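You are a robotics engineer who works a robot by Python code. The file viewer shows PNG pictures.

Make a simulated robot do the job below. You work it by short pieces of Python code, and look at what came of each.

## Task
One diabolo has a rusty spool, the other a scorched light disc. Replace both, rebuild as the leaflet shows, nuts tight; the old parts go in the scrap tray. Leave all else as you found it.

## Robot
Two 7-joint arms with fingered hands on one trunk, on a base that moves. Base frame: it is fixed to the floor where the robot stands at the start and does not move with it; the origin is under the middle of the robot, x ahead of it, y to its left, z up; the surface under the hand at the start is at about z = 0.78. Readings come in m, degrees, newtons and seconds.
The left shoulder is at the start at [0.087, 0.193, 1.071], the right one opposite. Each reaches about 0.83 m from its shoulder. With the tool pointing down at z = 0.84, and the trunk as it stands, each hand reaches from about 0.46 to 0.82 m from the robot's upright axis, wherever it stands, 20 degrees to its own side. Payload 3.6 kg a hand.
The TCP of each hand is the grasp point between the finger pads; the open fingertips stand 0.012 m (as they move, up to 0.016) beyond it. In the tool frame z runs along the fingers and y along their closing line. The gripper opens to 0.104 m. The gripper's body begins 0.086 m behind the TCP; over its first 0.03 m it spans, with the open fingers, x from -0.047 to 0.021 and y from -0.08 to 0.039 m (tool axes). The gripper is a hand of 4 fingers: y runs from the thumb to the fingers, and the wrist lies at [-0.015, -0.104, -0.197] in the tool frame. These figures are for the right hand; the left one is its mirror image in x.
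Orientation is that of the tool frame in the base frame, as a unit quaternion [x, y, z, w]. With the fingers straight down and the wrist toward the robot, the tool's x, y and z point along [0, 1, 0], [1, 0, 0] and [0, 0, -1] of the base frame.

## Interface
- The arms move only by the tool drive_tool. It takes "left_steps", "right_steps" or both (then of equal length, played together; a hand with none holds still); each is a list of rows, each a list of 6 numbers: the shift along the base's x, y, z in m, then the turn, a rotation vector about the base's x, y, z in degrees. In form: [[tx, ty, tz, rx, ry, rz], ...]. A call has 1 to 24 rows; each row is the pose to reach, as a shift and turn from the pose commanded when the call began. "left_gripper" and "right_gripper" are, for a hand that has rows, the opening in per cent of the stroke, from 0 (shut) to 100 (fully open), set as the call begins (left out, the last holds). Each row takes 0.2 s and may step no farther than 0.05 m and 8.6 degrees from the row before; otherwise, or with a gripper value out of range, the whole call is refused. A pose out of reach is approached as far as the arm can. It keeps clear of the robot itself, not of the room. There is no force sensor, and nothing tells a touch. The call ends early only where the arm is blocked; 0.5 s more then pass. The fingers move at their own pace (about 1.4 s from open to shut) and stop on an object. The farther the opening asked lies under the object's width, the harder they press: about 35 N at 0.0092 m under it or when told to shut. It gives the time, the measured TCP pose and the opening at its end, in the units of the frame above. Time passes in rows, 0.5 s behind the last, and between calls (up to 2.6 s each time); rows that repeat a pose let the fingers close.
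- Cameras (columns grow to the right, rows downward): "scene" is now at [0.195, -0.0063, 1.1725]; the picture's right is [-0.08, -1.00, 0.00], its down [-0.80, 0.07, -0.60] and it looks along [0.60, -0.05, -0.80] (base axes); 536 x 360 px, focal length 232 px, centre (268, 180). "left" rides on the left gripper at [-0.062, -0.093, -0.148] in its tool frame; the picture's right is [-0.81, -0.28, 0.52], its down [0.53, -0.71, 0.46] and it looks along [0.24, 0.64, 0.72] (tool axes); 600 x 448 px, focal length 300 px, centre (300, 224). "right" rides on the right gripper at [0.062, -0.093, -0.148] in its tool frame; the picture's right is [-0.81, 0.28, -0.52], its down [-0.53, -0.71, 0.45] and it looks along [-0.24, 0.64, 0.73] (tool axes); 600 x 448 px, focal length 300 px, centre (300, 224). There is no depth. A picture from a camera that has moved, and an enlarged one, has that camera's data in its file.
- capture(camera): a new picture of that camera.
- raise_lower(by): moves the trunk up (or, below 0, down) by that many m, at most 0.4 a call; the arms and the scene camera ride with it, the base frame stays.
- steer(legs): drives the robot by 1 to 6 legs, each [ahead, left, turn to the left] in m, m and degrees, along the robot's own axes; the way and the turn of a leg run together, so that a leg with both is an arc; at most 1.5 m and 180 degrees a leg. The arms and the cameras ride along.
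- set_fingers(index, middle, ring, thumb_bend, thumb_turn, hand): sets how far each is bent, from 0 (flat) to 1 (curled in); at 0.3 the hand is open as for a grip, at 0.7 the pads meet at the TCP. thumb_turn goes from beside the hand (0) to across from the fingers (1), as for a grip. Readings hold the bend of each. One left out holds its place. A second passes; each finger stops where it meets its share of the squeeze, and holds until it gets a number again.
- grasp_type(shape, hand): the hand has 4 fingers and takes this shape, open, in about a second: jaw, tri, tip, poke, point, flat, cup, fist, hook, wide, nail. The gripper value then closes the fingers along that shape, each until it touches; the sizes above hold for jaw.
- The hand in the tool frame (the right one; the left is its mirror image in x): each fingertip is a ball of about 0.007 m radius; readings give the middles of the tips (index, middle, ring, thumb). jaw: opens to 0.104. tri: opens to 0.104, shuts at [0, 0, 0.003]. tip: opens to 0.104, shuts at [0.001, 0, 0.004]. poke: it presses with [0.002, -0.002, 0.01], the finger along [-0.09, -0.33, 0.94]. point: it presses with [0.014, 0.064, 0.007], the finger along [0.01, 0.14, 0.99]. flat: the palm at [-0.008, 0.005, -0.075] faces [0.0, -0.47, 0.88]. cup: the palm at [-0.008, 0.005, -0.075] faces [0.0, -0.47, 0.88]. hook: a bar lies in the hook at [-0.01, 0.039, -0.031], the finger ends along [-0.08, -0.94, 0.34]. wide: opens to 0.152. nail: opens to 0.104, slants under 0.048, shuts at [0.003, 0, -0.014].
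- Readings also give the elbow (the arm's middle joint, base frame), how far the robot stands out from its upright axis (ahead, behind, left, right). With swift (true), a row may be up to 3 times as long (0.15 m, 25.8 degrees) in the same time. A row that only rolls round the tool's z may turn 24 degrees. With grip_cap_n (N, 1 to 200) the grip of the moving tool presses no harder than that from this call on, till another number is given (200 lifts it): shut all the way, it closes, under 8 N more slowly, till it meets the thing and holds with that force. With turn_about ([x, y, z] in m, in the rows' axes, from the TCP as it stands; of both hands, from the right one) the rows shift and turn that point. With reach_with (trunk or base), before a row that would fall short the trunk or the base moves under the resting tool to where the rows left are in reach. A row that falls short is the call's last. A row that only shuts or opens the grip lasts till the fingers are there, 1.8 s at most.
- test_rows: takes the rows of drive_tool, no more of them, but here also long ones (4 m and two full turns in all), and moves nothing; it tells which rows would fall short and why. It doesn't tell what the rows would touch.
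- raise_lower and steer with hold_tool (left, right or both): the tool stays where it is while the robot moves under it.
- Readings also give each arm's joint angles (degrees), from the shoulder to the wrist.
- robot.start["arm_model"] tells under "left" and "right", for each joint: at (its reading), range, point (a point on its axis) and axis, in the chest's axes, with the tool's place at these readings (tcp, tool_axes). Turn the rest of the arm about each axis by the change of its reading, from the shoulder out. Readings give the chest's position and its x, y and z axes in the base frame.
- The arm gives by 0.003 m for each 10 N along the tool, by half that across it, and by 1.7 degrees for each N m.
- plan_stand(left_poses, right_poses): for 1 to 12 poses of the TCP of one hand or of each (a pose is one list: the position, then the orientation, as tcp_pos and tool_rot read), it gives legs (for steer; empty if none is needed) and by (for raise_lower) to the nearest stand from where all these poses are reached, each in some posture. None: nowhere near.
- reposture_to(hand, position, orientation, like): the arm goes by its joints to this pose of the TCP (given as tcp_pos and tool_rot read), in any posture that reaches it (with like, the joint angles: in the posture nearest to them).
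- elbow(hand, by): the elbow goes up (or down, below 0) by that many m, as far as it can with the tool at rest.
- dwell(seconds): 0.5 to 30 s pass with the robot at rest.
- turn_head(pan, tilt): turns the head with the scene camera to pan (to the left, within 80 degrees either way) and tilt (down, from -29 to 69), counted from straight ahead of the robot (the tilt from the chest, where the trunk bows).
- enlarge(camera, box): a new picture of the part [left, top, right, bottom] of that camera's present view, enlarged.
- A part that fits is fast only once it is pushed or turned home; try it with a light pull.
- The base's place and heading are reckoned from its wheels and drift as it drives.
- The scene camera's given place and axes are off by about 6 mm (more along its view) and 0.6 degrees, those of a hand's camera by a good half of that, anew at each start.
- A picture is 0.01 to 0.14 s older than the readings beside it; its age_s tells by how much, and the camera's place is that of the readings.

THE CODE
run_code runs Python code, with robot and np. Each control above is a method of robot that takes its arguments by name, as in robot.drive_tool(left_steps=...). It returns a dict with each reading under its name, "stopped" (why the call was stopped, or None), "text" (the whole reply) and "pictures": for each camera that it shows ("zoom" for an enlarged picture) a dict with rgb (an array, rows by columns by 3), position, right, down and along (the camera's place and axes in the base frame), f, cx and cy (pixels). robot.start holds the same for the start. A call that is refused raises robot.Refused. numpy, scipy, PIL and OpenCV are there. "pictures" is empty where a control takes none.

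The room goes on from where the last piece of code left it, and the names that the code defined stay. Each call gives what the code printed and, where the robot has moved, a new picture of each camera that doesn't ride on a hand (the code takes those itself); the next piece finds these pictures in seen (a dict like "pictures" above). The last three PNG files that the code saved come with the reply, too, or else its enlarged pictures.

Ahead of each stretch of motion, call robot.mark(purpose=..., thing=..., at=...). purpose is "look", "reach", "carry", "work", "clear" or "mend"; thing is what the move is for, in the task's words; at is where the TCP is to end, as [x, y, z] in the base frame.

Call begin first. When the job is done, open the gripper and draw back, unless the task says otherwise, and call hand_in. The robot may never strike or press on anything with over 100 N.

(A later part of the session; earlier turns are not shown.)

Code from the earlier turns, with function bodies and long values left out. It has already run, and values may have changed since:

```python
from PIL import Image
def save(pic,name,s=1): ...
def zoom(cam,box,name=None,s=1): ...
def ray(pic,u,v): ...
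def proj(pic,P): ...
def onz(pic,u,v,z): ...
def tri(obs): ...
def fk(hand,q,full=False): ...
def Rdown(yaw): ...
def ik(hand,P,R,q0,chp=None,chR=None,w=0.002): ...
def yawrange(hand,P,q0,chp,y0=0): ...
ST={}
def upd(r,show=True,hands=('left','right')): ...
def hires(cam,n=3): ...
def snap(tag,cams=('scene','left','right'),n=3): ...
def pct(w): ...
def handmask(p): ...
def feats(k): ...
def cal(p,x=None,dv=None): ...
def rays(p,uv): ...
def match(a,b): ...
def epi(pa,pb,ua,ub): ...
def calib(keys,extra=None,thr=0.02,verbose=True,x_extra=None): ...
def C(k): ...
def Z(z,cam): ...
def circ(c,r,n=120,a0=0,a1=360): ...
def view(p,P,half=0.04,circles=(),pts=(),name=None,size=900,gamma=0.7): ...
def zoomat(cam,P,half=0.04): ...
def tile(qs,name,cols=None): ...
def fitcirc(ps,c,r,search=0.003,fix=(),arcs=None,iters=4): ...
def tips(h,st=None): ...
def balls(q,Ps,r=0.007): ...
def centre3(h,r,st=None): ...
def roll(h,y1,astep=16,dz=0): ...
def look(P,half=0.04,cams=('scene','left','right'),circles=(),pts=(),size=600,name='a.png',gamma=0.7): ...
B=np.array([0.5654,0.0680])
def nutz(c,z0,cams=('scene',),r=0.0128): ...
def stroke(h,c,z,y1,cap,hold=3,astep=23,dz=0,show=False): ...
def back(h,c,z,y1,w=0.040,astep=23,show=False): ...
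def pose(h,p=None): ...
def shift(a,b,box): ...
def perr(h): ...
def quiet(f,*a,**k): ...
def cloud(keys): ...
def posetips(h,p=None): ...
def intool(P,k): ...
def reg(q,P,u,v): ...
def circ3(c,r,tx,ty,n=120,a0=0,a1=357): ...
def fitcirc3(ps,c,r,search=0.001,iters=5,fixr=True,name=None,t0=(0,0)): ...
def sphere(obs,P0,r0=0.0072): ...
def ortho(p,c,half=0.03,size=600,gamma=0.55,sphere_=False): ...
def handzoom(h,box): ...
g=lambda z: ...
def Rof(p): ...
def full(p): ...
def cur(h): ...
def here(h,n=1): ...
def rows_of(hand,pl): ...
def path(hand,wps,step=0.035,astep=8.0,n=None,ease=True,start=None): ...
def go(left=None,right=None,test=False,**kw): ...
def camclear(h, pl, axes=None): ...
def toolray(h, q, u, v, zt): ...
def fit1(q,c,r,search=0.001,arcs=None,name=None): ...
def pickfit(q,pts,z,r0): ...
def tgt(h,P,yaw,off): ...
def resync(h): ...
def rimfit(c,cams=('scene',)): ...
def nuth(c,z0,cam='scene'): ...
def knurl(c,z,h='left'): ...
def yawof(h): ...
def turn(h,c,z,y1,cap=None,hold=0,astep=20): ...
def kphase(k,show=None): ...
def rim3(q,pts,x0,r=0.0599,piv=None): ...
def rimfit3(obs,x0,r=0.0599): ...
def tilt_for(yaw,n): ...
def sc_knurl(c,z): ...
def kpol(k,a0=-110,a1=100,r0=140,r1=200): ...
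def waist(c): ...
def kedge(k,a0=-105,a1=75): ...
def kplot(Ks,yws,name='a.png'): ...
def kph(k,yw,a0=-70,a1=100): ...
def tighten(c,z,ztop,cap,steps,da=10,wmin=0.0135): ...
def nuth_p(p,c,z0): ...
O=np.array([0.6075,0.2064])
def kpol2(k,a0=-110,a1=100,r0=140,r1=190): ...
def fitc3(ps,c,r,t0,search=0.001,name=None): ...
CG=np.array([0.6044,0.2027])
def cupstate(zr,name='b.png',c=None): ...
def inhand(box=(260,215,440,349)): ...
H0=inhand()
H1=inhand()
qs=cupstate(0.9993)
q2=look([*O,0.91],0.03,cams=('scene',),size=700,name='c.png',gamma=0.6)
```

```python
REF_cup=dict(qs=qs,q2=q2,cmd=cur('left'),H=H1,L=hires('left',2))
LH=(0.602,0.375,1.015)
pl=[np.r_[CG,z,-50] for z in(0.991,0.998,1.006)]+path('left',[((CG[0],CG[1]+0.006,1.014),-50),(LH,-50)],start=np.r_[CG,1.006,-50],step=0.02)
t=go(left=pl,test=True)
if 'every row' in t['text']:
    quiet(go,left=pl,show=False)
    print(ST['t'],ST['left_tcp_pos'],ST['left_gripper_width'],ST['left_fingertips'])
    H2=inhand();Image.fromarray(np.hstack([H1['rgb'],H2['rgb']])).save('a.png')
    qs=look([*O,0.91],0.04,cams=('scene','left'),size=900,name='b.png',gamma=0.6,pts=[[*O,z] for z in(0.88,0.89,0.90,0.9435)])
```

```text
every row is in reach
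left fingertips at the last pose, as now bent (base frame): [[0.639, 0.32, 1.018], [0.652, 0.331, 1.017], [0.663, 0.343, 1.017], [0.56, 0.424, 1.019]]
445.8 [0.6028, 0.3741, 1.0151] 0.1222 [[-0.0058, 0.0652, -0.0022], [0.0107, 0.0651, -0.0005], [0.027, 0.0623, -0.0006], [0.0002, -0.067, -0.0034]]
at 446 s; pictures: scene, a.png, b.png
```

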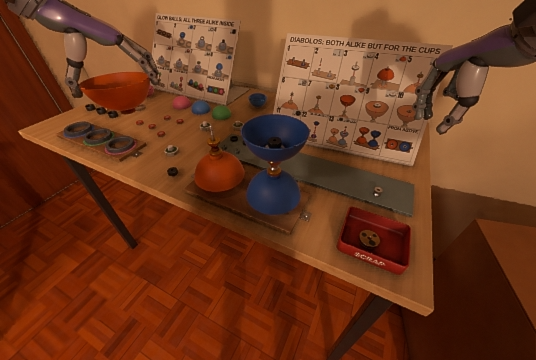

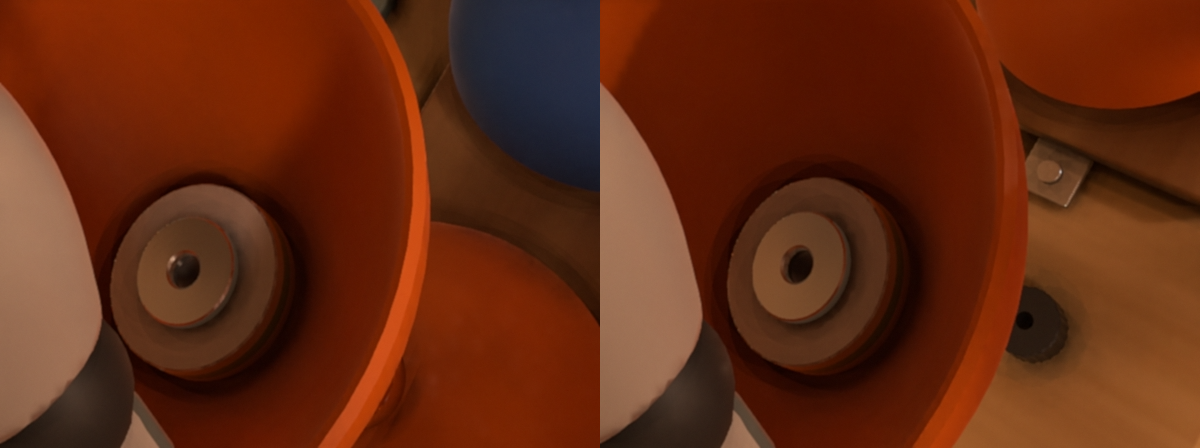

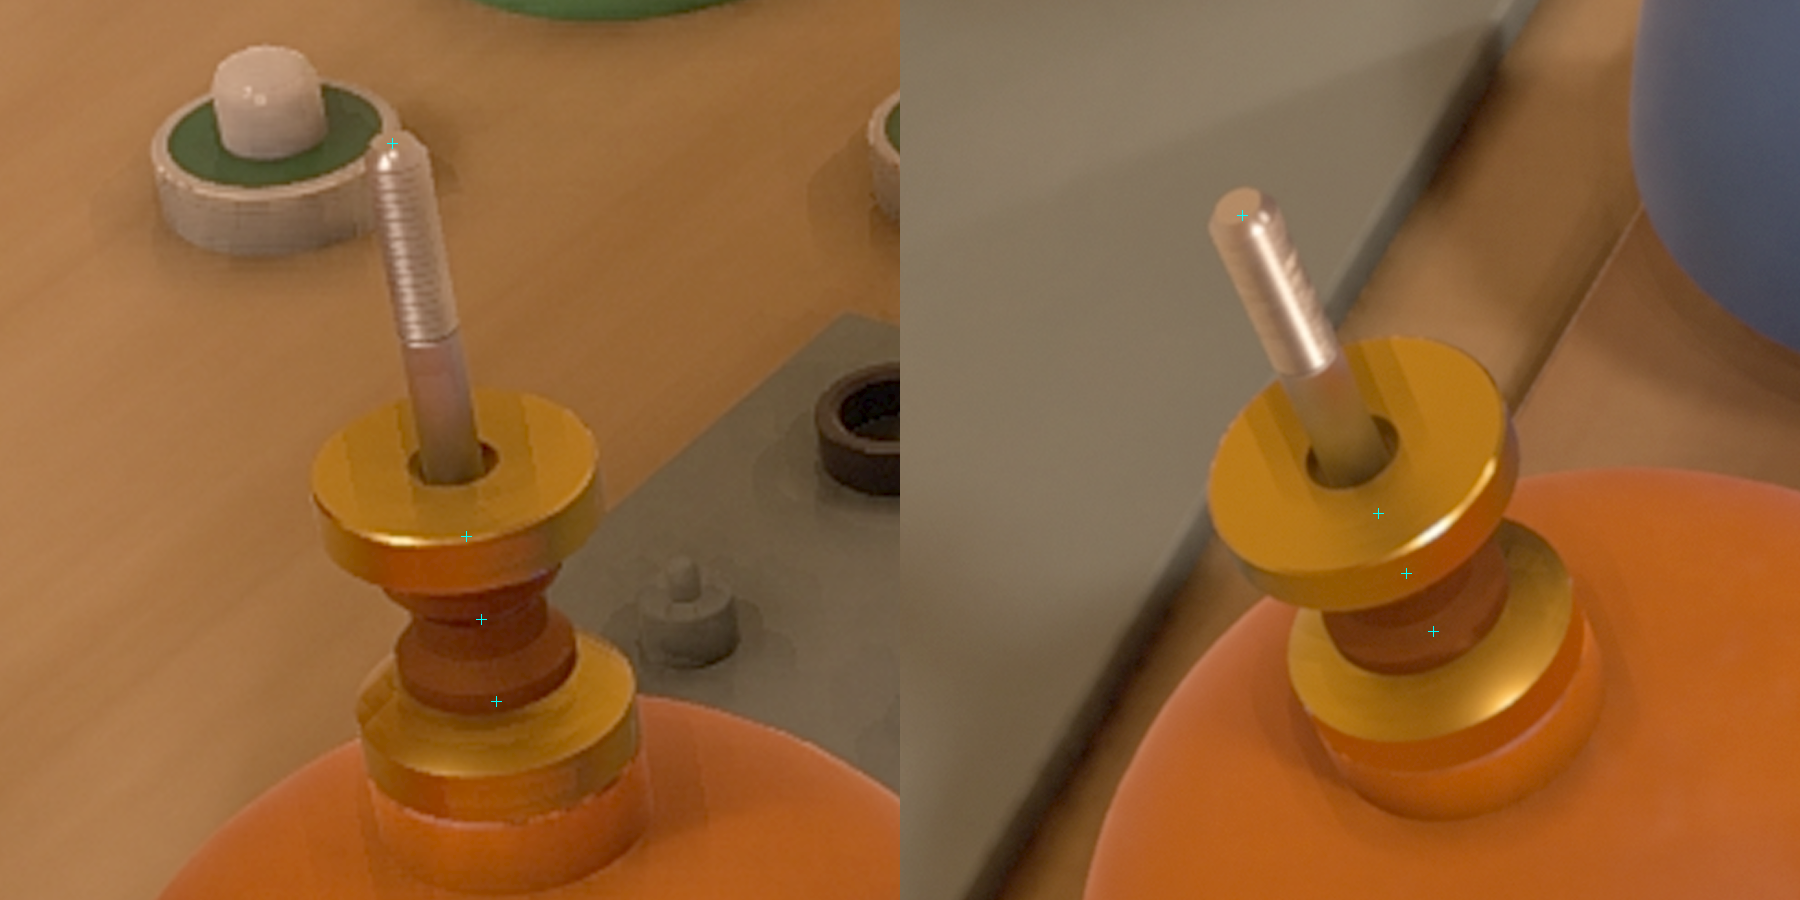

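```python
print('tip',tri([(qs[0],396,140),(qs[1],1241-900,205)]))
Pc,e=tri([(qs[0],453,463),(qs[1],1352-900,452)]);print('cone',Pc,e)
print(fitcirc(qs,Pc,0.0145,search=0.001))
def side(q,c,r,u,v):
    o,d=ray(q,u,v);a=d[:2]@d[:2];b=2*d[:2]@(o[:2]-c);cc=(o[:2]-c)@(o[:2]-c)-r*r;t=(-b-np.sqrt(b*b-4*a*cc))/(2*a);return round((o+t*d)[2],4)
c=Pc[:2]
print('cone rim top/bottom',side(qs[0],c,0.0145,470,540),side(qs[0],c,0.0145,478,590))
print('spool top flange bottom',side(qs[0],c,0.0093,470,613),'lower flange top/bottom',side(qs[0],c,0.0093,495,692),side(qs[0],c,0.0093,497,712))
print('lower cone rim top/bottom',side(qs[0],c,0.0145,510,773),side(qs[0],c,0.0145,515,822))
q1=look([0.6325,-0.1715,0.793],0.02,cams=('scene','right'),size=900,name='a.png',gamma=0.6)
q2=look([0.765,0.205,0.79],0.055,cams=('scene','left'),size=900,name='b.png',gamma=0.6)
```

```text
tip (array([0.6075, 0.2059, 0.9441]), [0.0001, 0.0001])
cone [0.6075 0.2061 0.9089] [0.0003, 0.0003]
(array([0.6076, 0.206 , 0.9082, 0.0139]), np.float64(0.1210580605521975))
cone rim top/bottom 0.9089 0.9031
spool top flange bottom 0.8972 lower flange top/bottom 0.8876 0.8852
lower cone rim top/bottom 0.8813 0.8753
at 446 s; pictures: a.png, b.png
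```

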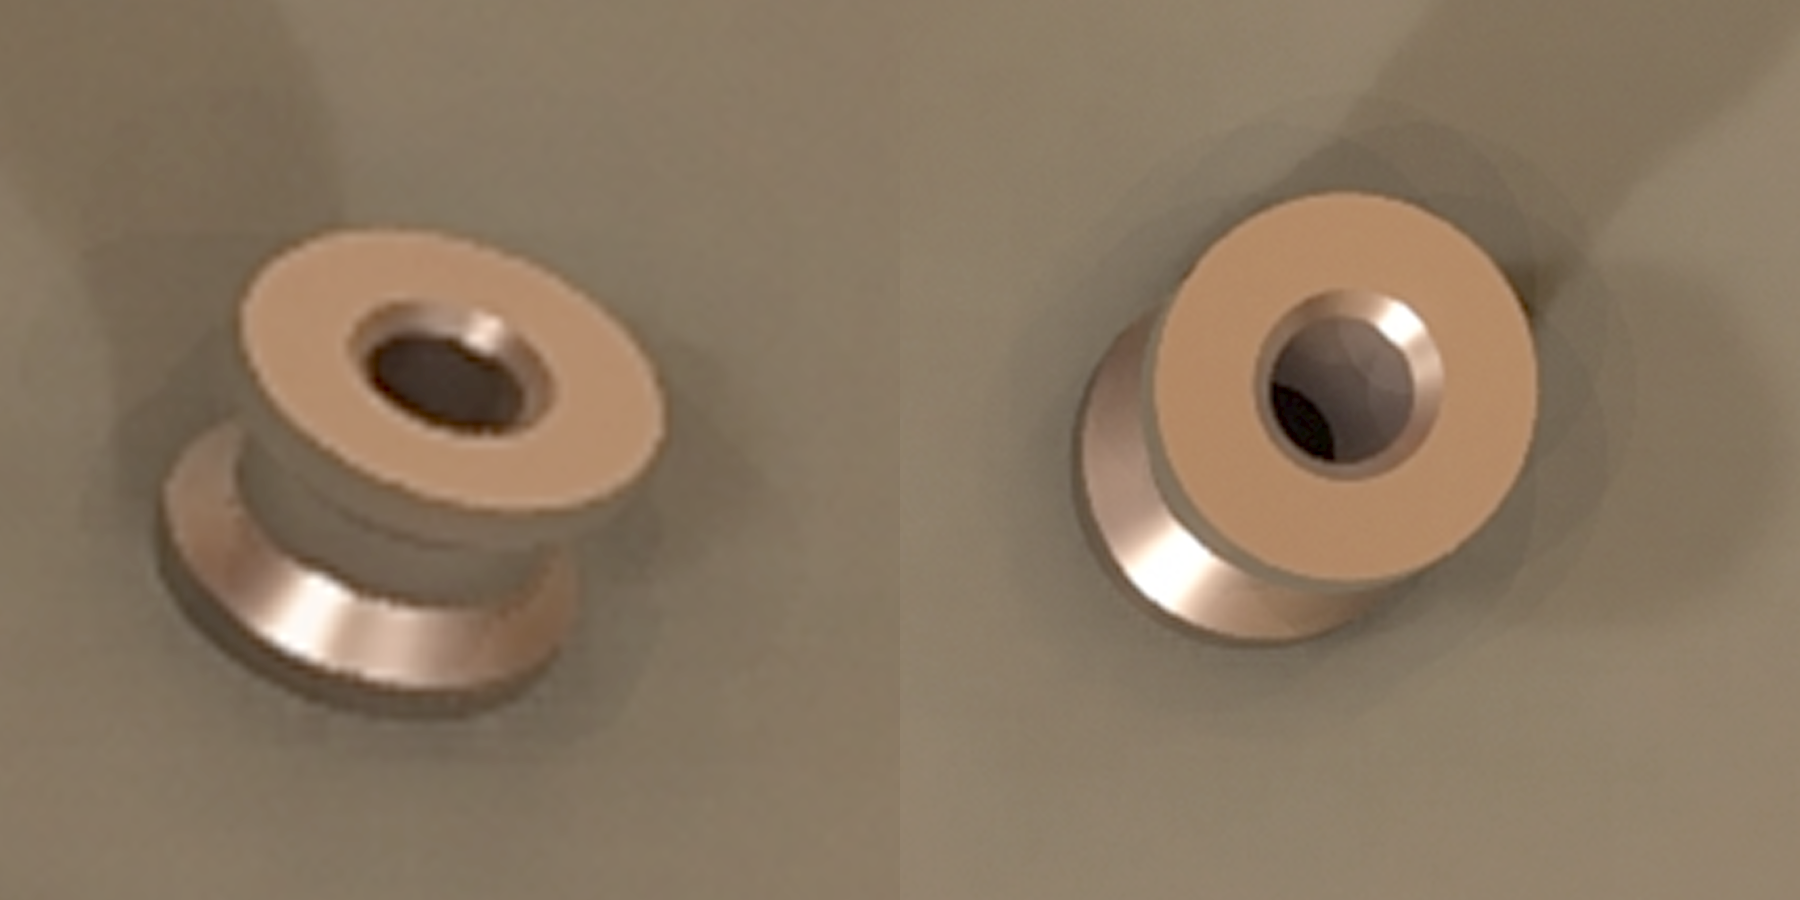

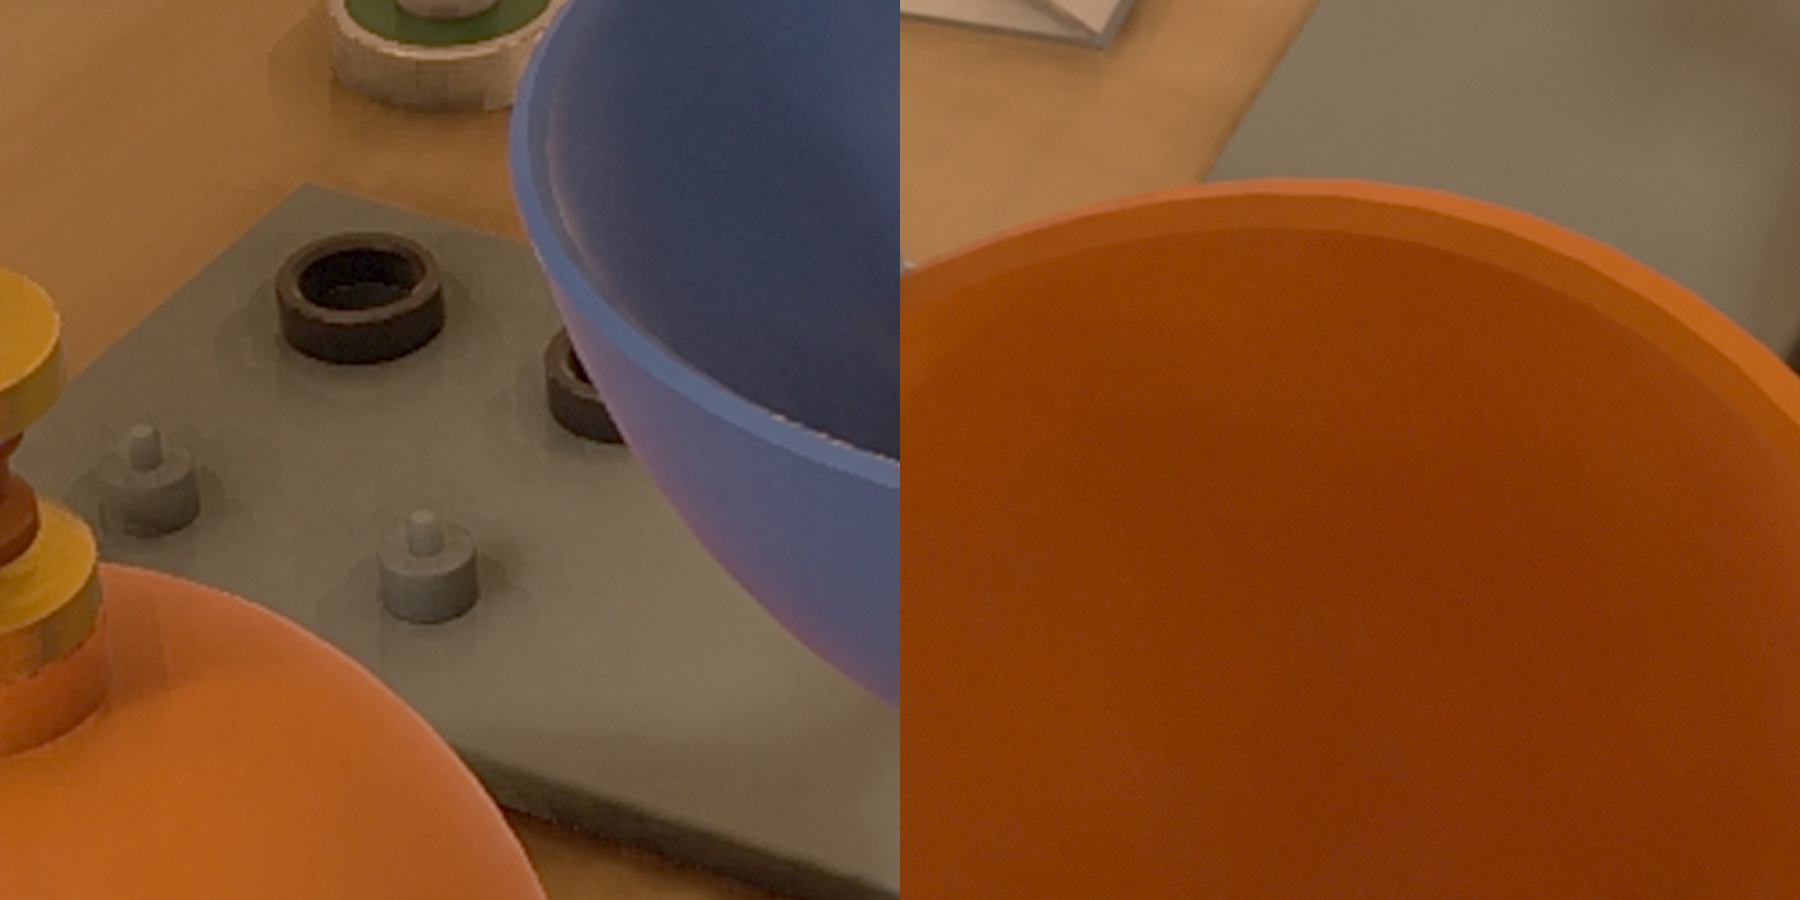

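```python
SP,e=tri([(q1[0],452,367),(q1[1],448,384)]);print('new spool',SP,e,fitcirc(q1,SP,0.009,search=0.001))
OA=np.array([0.6075,0.2060])
YR=15
robot.mark(purpose='reach',thing='upper brass cone of the orange diabolo',at=[*map(float,OA),0.9125])
pl=path('right',[((0.612,-0.02,1.005),17),((0.615,0.15,1.005),YR),((0.609,0.198,0.985),YR),((*OA,0.96),YR),((*OA,0.928),YR)],step=0.038)
print(len(pl),camclear('right',pl,axes=(B,)))
t=go(right=pl+[np.r_[OA,0.897,YR]],test=True)
if 'every row' in t['text']:
    quiet(go,right=pl,rg=pct(0.042),cap=6,show=False)
    print(ST['t'],ST['right_tcp_pos'],ST['right_fingertips'],perr('right'),ST['right_joint angles'])
    qs=look([*OA,0.915],0.04,size=600,name='a.png',gamma=0.6,pts=[[*OA,0.9085],[*OA,0.921]]+list(posetips('right')-[0,0,0.003]))
```

```text
new spool [ 0.632  -0.1693  0.7989] [0.0004, 0.0004] (array([ 0.6316, -0.1696,  0.7989,  0.0091]), np.float64(0.07698068622566212))
13 0.063
every row is in reach
right fingertips at the last pose, as now bent (base frame): [[0.626, 0.22, 0.893], [0.631, 0.204, 0.893], [0.607, 0.18, 0.953], [0.585, 0.2, 0.894]]
448.9 [0.6066, 0.2052, 0.9279] [[0.0094, 0.0279, 0.0033], [-0.0087, 0.0282, 0.0035], [-0.0259, -0.0071, -0.0561], [-0.0005, -0.0284, 0.0031]] (array([-1.7,  1.6, -1.3]), array([-0.0016,  0.0046, -1.    ])) [129.2, -12.5, -88.3, 57.0, -116.9, 72.2, -121.3]
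at 449 s; pictures: scene, a.png
```

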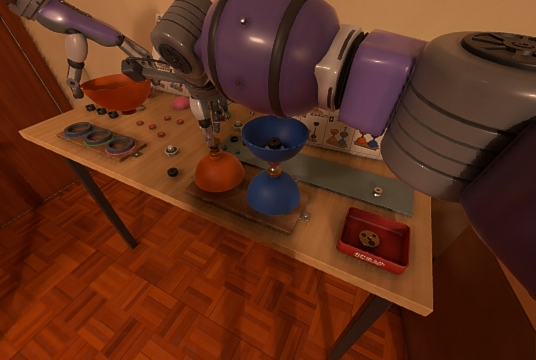

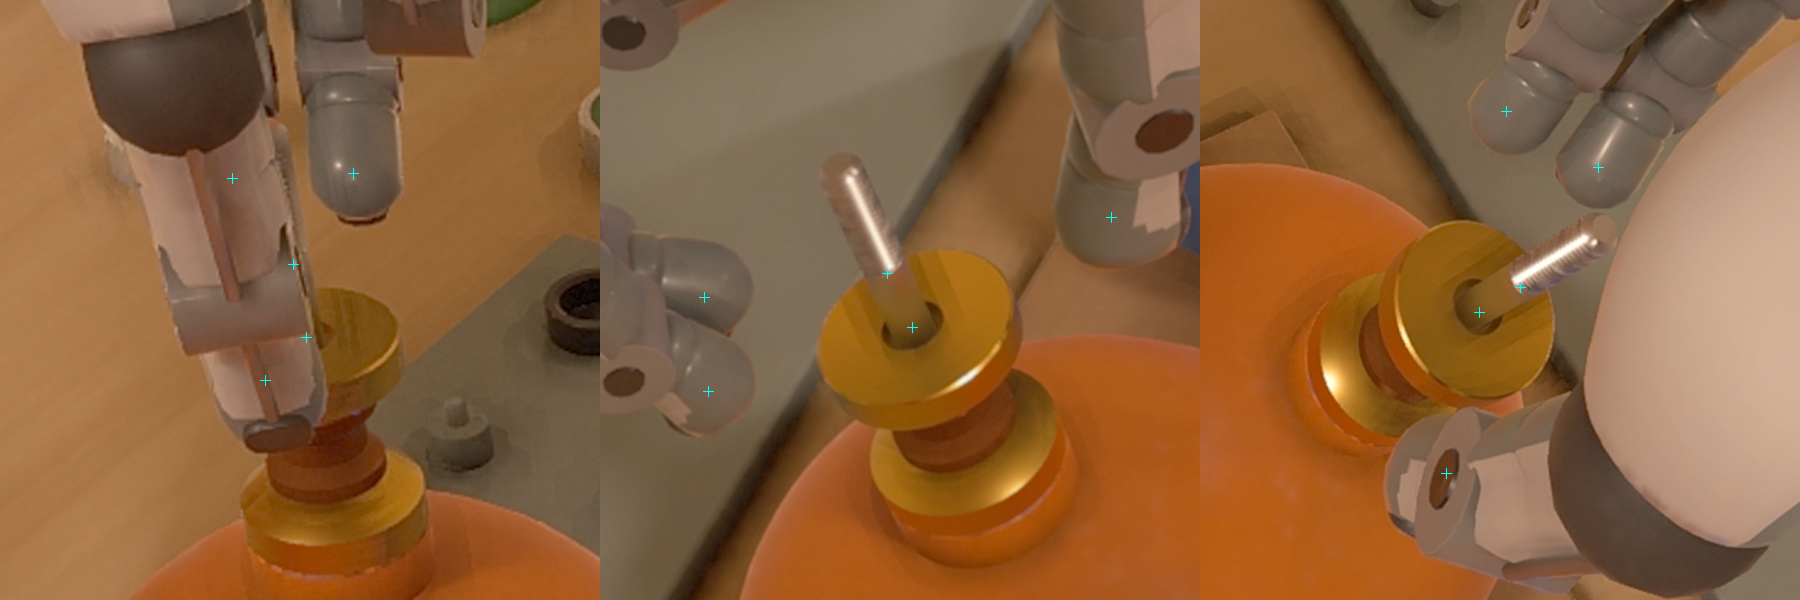

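```python
P,R=pose('right');W=P+R@np.array([-0.015,-0.104,-0.197]);E=np.array(ST['right_elbow']);print(W,E)
rim=circ([*B,0.9706],0.06,72);d=(E-W)/np.linalg.norm(E-W)
s=np.clip((rim-W)@d,0,None);print('axis to rim',np.linalg.norm(rim-W-s[:,None]*d,axis=1).min())
p=hires('left',2);Image.fromarray((255*(p['rgb']/255.)**0.7).astype(np.uint8)).save('a.png')
print(rimfit(B))
```

```text
[0.5096 0.1651 1.1236] [ 0.3818 -0.0966  1.1076]
axis to rim 0.15251769470371504
(array([0.5654, 0.0678]), np.float64(0.28))
at 449 s; pictures: a.png
```

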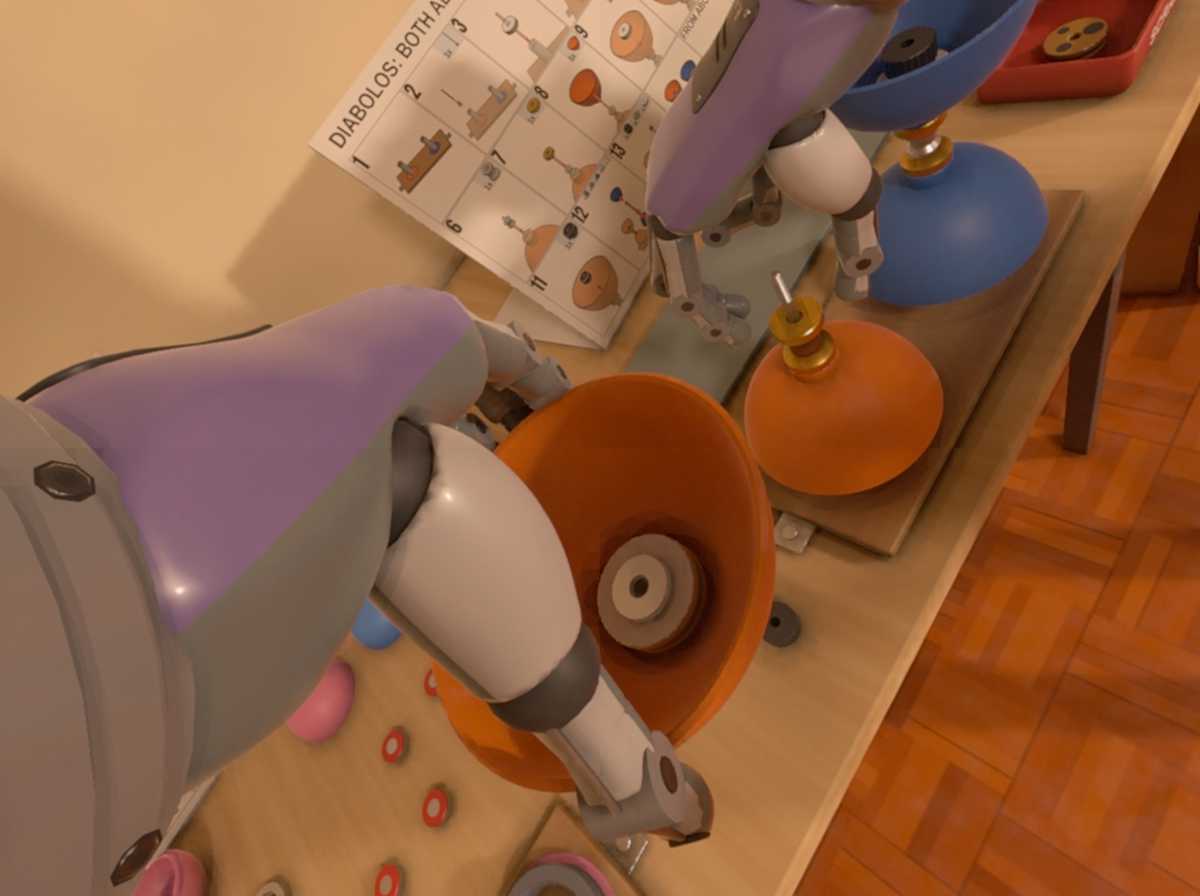

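```python
RC=np.array([0.6090,0.2054])
quiet(go,right=[np.r_[RC,z,YR] for z in(0.919,0.9125)],show=False)
print(ST['right_tcp_pos'],perr('right'))
qs=look([*OA,0.908],0.035,size=600,name='a.png',gamma=0.6,pts=[[*OA,0.9055]]+list(posetips('right')-[0,0,0.003]))
print(toolray('right',qs[2],*proj(qs[2],[*OA,0.9085]),0.004))
```

```text
[0.6091, 0.2057, 0.9124] (array([-0.3,  0.1, -0.1]), array([-0.0029,  0.0034, -0.9999]))
[ 0.0007 -0.0009  0.004 ]
at 450 s; pictures: scene, a.png
```

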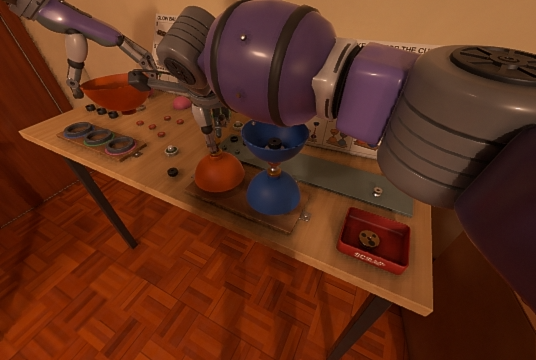

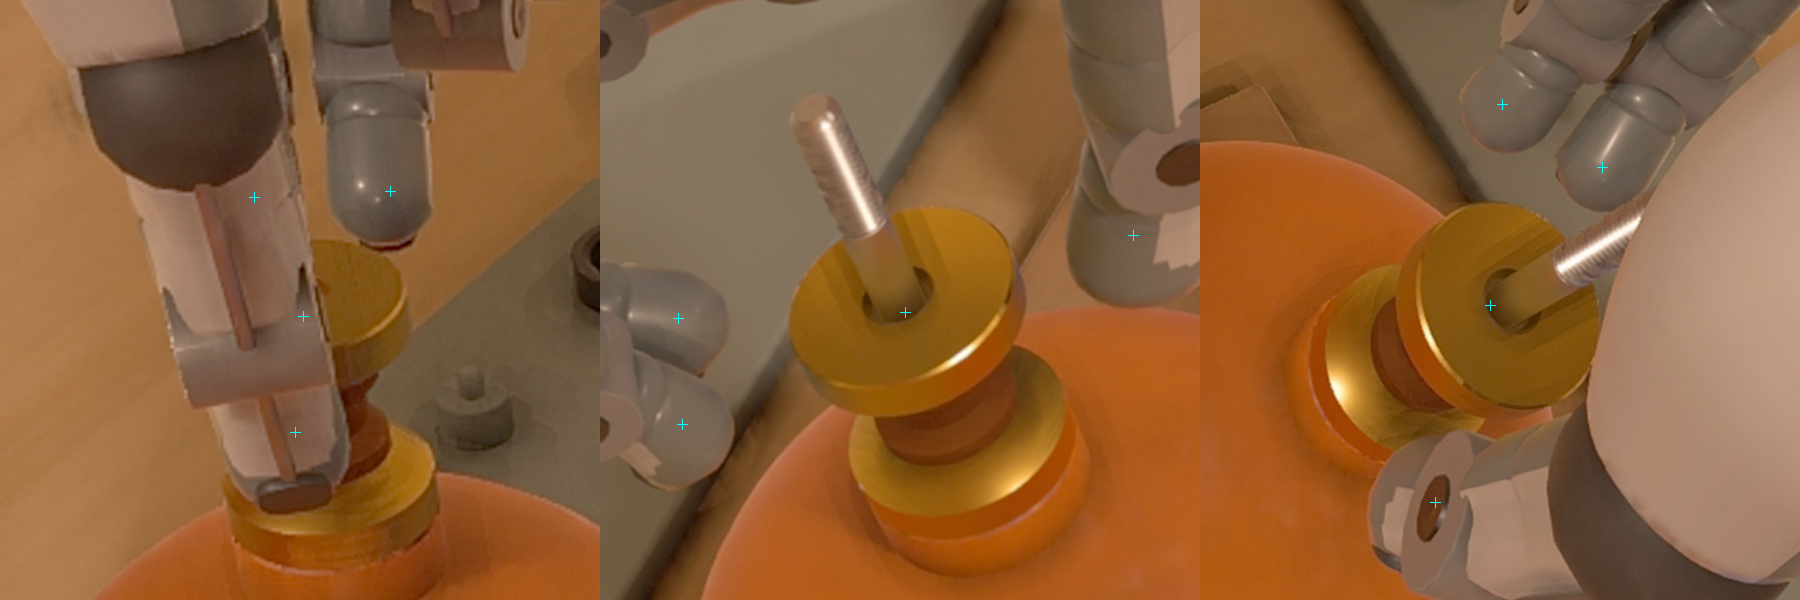

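```python
quiet(go,right=[np.r_[RC,0.9125,YR]]*3,rg=0,cap=5,show=False)
print(ST['t'],ST['right_gripper_width'],ST['right_fingertips'])
robot.mark(purpose='carry',thing='upper brass cone of the orange diabolo',at=[0.672,-0.09,0.799])
quiet(go,right=[np.r_[RC,z,YR] for z in(0.915,0.92,0.926)],show=False)
print(ST['t'],ST['right_gripper_width'],ST['right_fingertips'],perr('right'))
qs=look([*OA,0.912],0.035,size=600,name='a.png',gamma=0.6,pts=[[*OA,0.922]])
```

```text
451.4 0.0181 [[0.0094, 0.0158, 0.0044], [-0.0082, 0.0186, 0.0042], [-0.025, -0.0071, -0.0607], [0.0, -0.0193, 0.0032]]
452.4 0.0195 [[0.0096, 0.0161, 0.0035], [-0.0092, 0.0175, 0.0035], [-0.0244, -0.005, -0.0638], [0.0, -0.0193, 0.0032]] (array([-0.4,  1.5, -1.9]), array([-0.0016,  0.0034, -1.    ]))
at 452 s; pictures: scene, a.png
```

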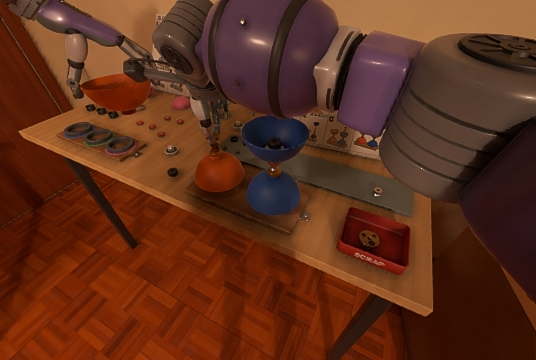

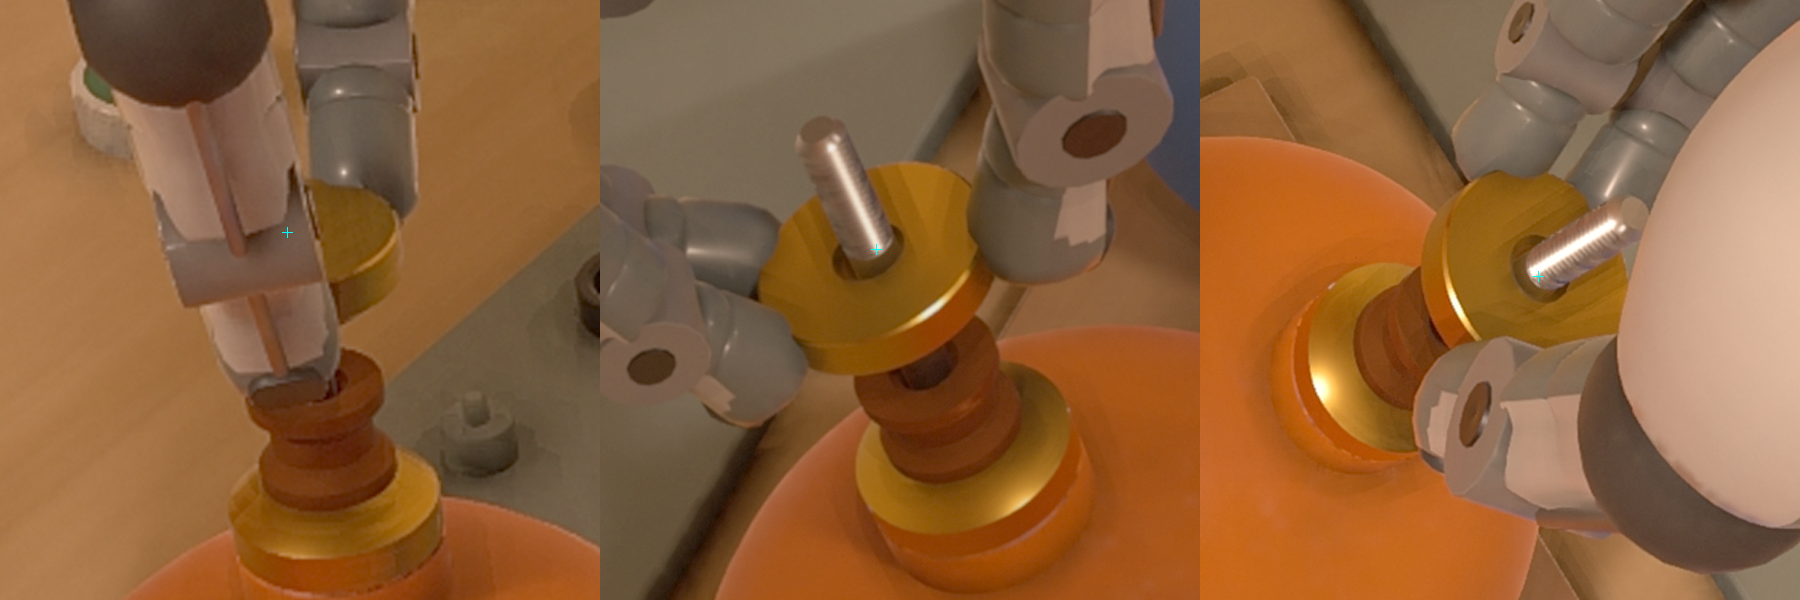

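```python
CP=np.array([0.672,-0.092])
pl=[np.r_[RC,z,YR] for z in(0.934,0.946,0.958,0.972)]+path('right',[((0.622,0.198,0.992),YR),((0.662,0.15,1.0),16),((0.676,0.03,1.0),19),((0.674,-0.07,0.975),21),((*CP,0.91),22),((*CP,0.815),22)],start=np.r_[RC,0.972,YR],step=0.034)+[np.r_[CP,z,22] for z in(0.805,0.8)]
print(len(pl),camclear('right',pl,axes=(B,)))
t=go(right=pl,test=True)
if 'every row' in t['text']:
    quiet(go,right=pl,show=False)
    print(ST['t'],ST['right_tcp_pos'],ST['right_gripper_width'],ST['right_fingertips'],perr('right'))
    qs=look([*CP,0.793],0.03,cams=('scene','right'),size=800,name='a.png',gamma=0.6,circles=[([*CP,0.795],0.014)])
    H3=inhand();Image.fromarray(np.hstack([H2['rgb'],H3['rgb']])).save('b.png')
```

```text
21 0.053
every row is in reach
right fingertips at the last pose, as now bent (base frame): [[0.683, -0.078, 0.796], [0.691, -0.094, 0.796], [0.677, -0.117, 0.864], [0.654, -0.099, 0.797]]
457.0 [0.671, -0.0923, 0.8017] 0.0204 [[0.0096, 0.0161, 0.0035], [-0.009, 0.0169, 0.0029], [-0.0244, -0.005, -0.0638], [-0.0012, -0.0191, 0.003]] (array([-0.9,  0.6, -0.5]), array([-0.002 ,  0.0053, -1.    ]))
at 457 s; pictures: scene, a.png, b.png
```

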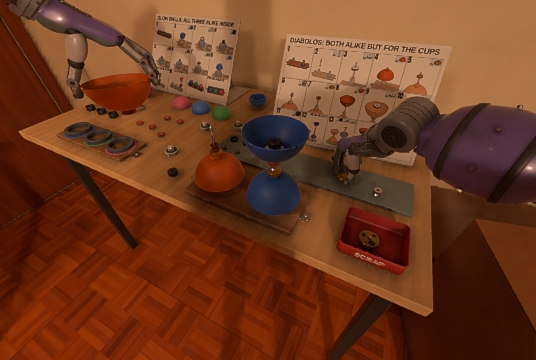

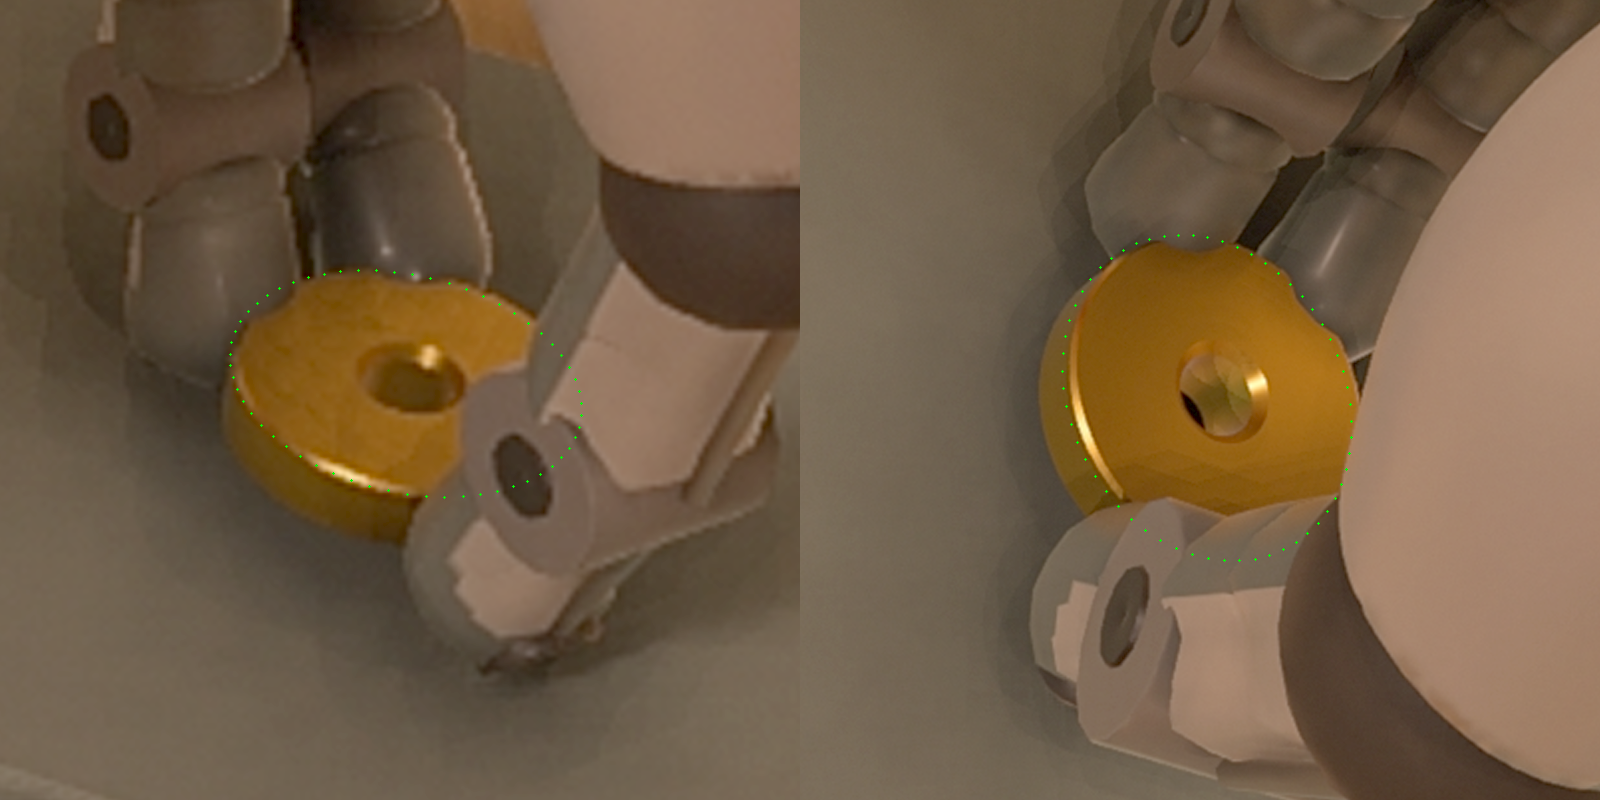

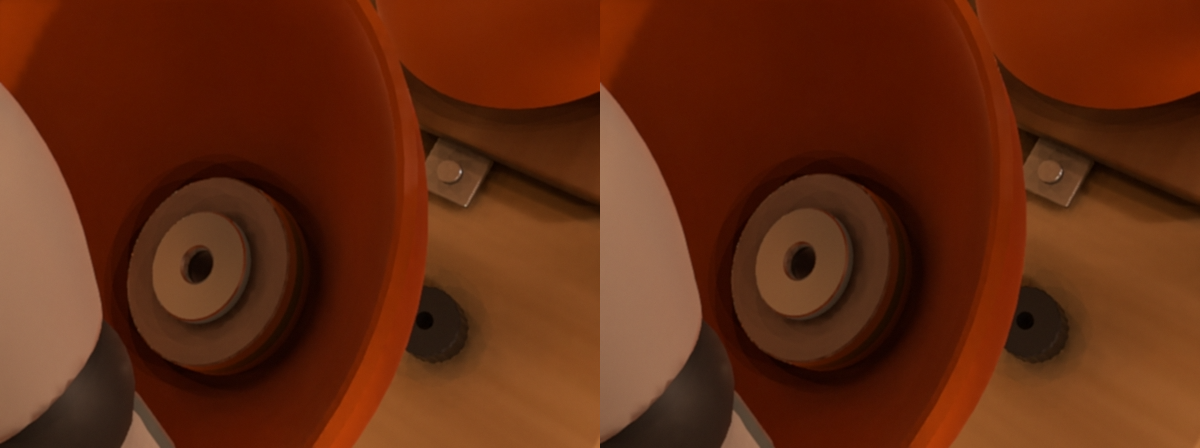

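```python
robot.mark(purpose='clear',thing='upper brass cone of the orange diabolo',at=[*map(float,CP),0.82])
pl=[np.r_[CP,0.8,22]]*2+[np.r_[CP,0.812,22]]
RS=np.array([0.6068,0.2048])
robot.mark(purpose='reach',thing='rusty spool',at=[*map(float,RS),0.8985])
pl+=path('right',[((*CP,0.90),22),((0.668,-0.06,0.985),21),((0.65,0.03,1.005),19),((0.62,0.16,1.0),16),((0.609,0.198,0.982),YR),((*RS,0.958),YR),((*RS,0.916),YR)],start=np.r_[CP,0.812,22],step=0.04)
print(len(pl),camclear('right',pl,axes=(B,)))
quiet(go,right=pl,rg=pct(0.036),show=False)
print(ST['t'],ST['right_tcp_pos'],ST['right_gripper_width'],ST['right_fingertips'],perr('right'))
qs=look([*OA,0.90],0.035,size=600,name='a.png',gamma=0.6,pts=[[*OA,0.8985],[*OA,0.909]]+list(posetips('right')-[0,0,0.003]))
P,R=pose('right');print(R.T@(np.r_[OA,0.909]-P))
q2=look([*CP,0.793],0.03,cams=('scene',),size=500,name='b.png',gamma=0.6,circles=[([*CP,0.795],0.014)])
```

```text
17 0.052
461.8 [0.6049, 0.2051, 0.9162] 0.0346 [[0.0095, 0.0252, 0.005], [-0.0085, 0.0253, 0.0041], [-0.0254, -0.0077, -0.0554], [-0.0007, -0.0258, 0.0028]] (array([-2.3,  1.8, -1. ]), array([ 0.0005, -0.0001, -1.    ]))
[-0.0013  0.0027  0.006 ]
at 462 s; pictures: scene, a.png, b.png
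```

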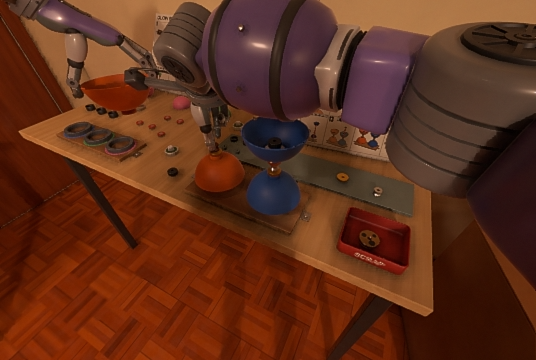

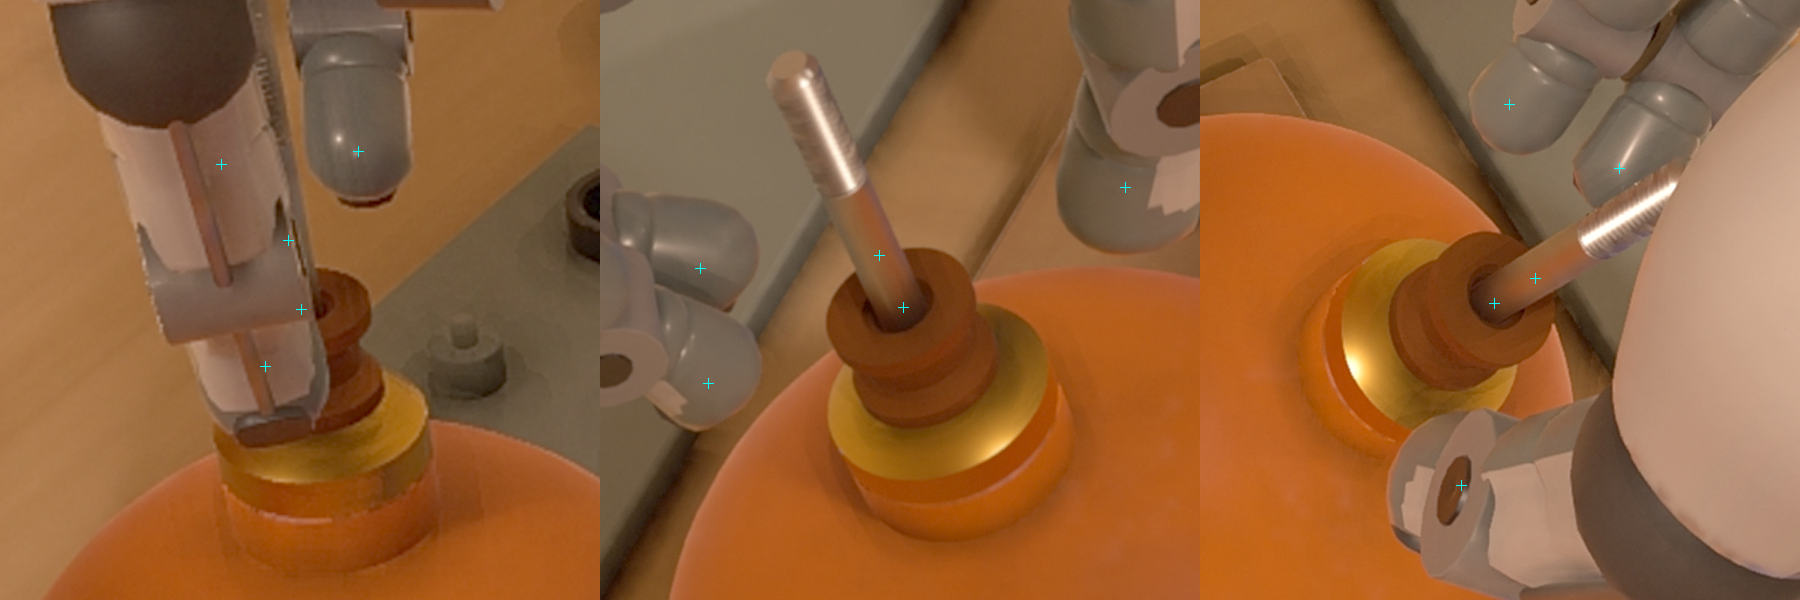

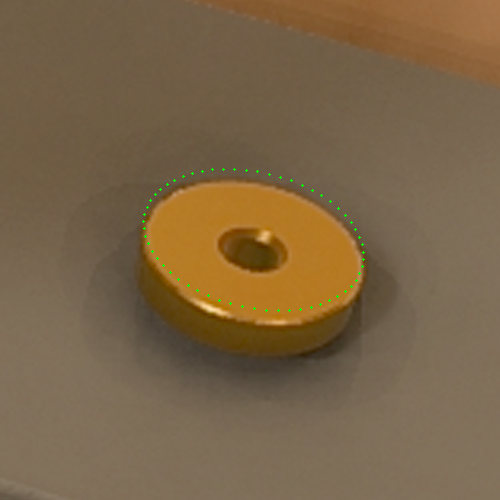

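```python
RS=np.array([0.6070,0.2042])
quiet(go,right=[np.r_[RS,z,YR] for z in(0.906,0.8995)],show=False)
print(ST['right_tcp_pos'],perr('right'))
quiet(go,right=[np.r_[RS,0.8995,YR]]*3,rg=0,cap=5,show=False)
print(ST['t'],ST['right_gripper_width'],ST['right_fingertips'])
qs=look([*OA,0.895],0.03,size=600,name='b.png',gamma=0.6,pts=[[*OA,0.8985]])
robot.mark(purpose='carry',thing='rusty spool',at=[0.492,-0.172,0.80])
quiet(go,right=[np.r_[RS,z,YR] for z in(0.902,0.907,0.913)],show=False)
print(ST['t'],ST['right_gripper_width'],ST['right_fingertips'],perr('right'))
qs=look([*OA,0.90],0.035,size=600,name='a.png',gamma=0.6,pts=[[*OA,0.912]])
```

```text
[0.6063, 0.2025, 0.8995] (array([-0.8, -0.7, -1.2]), array([ 0.0013, -0.0024, -1.    ]))
464.6 0.0056 [[0.0084, 0.0101, 0.0056], [-0.0078, 0.0099, 0.0042], [-0.0246, -0.0073, -0.0616], [0.0006, -0.0126, 0.0026]]
465.6 0.0055 [[0.0084, 0.0101, 0.0056], [-0.0078, 0.0099, 0.0042], [-0.0251, -0.0049, -0.0644], [0.0006, -0.0126, 0.0026]] (array([-1.8, -1.1, -0.3]), array([ 0.0009, -0.0037, -0.9999]))
at 466 s; pictures: scene, b.png, a.png
```

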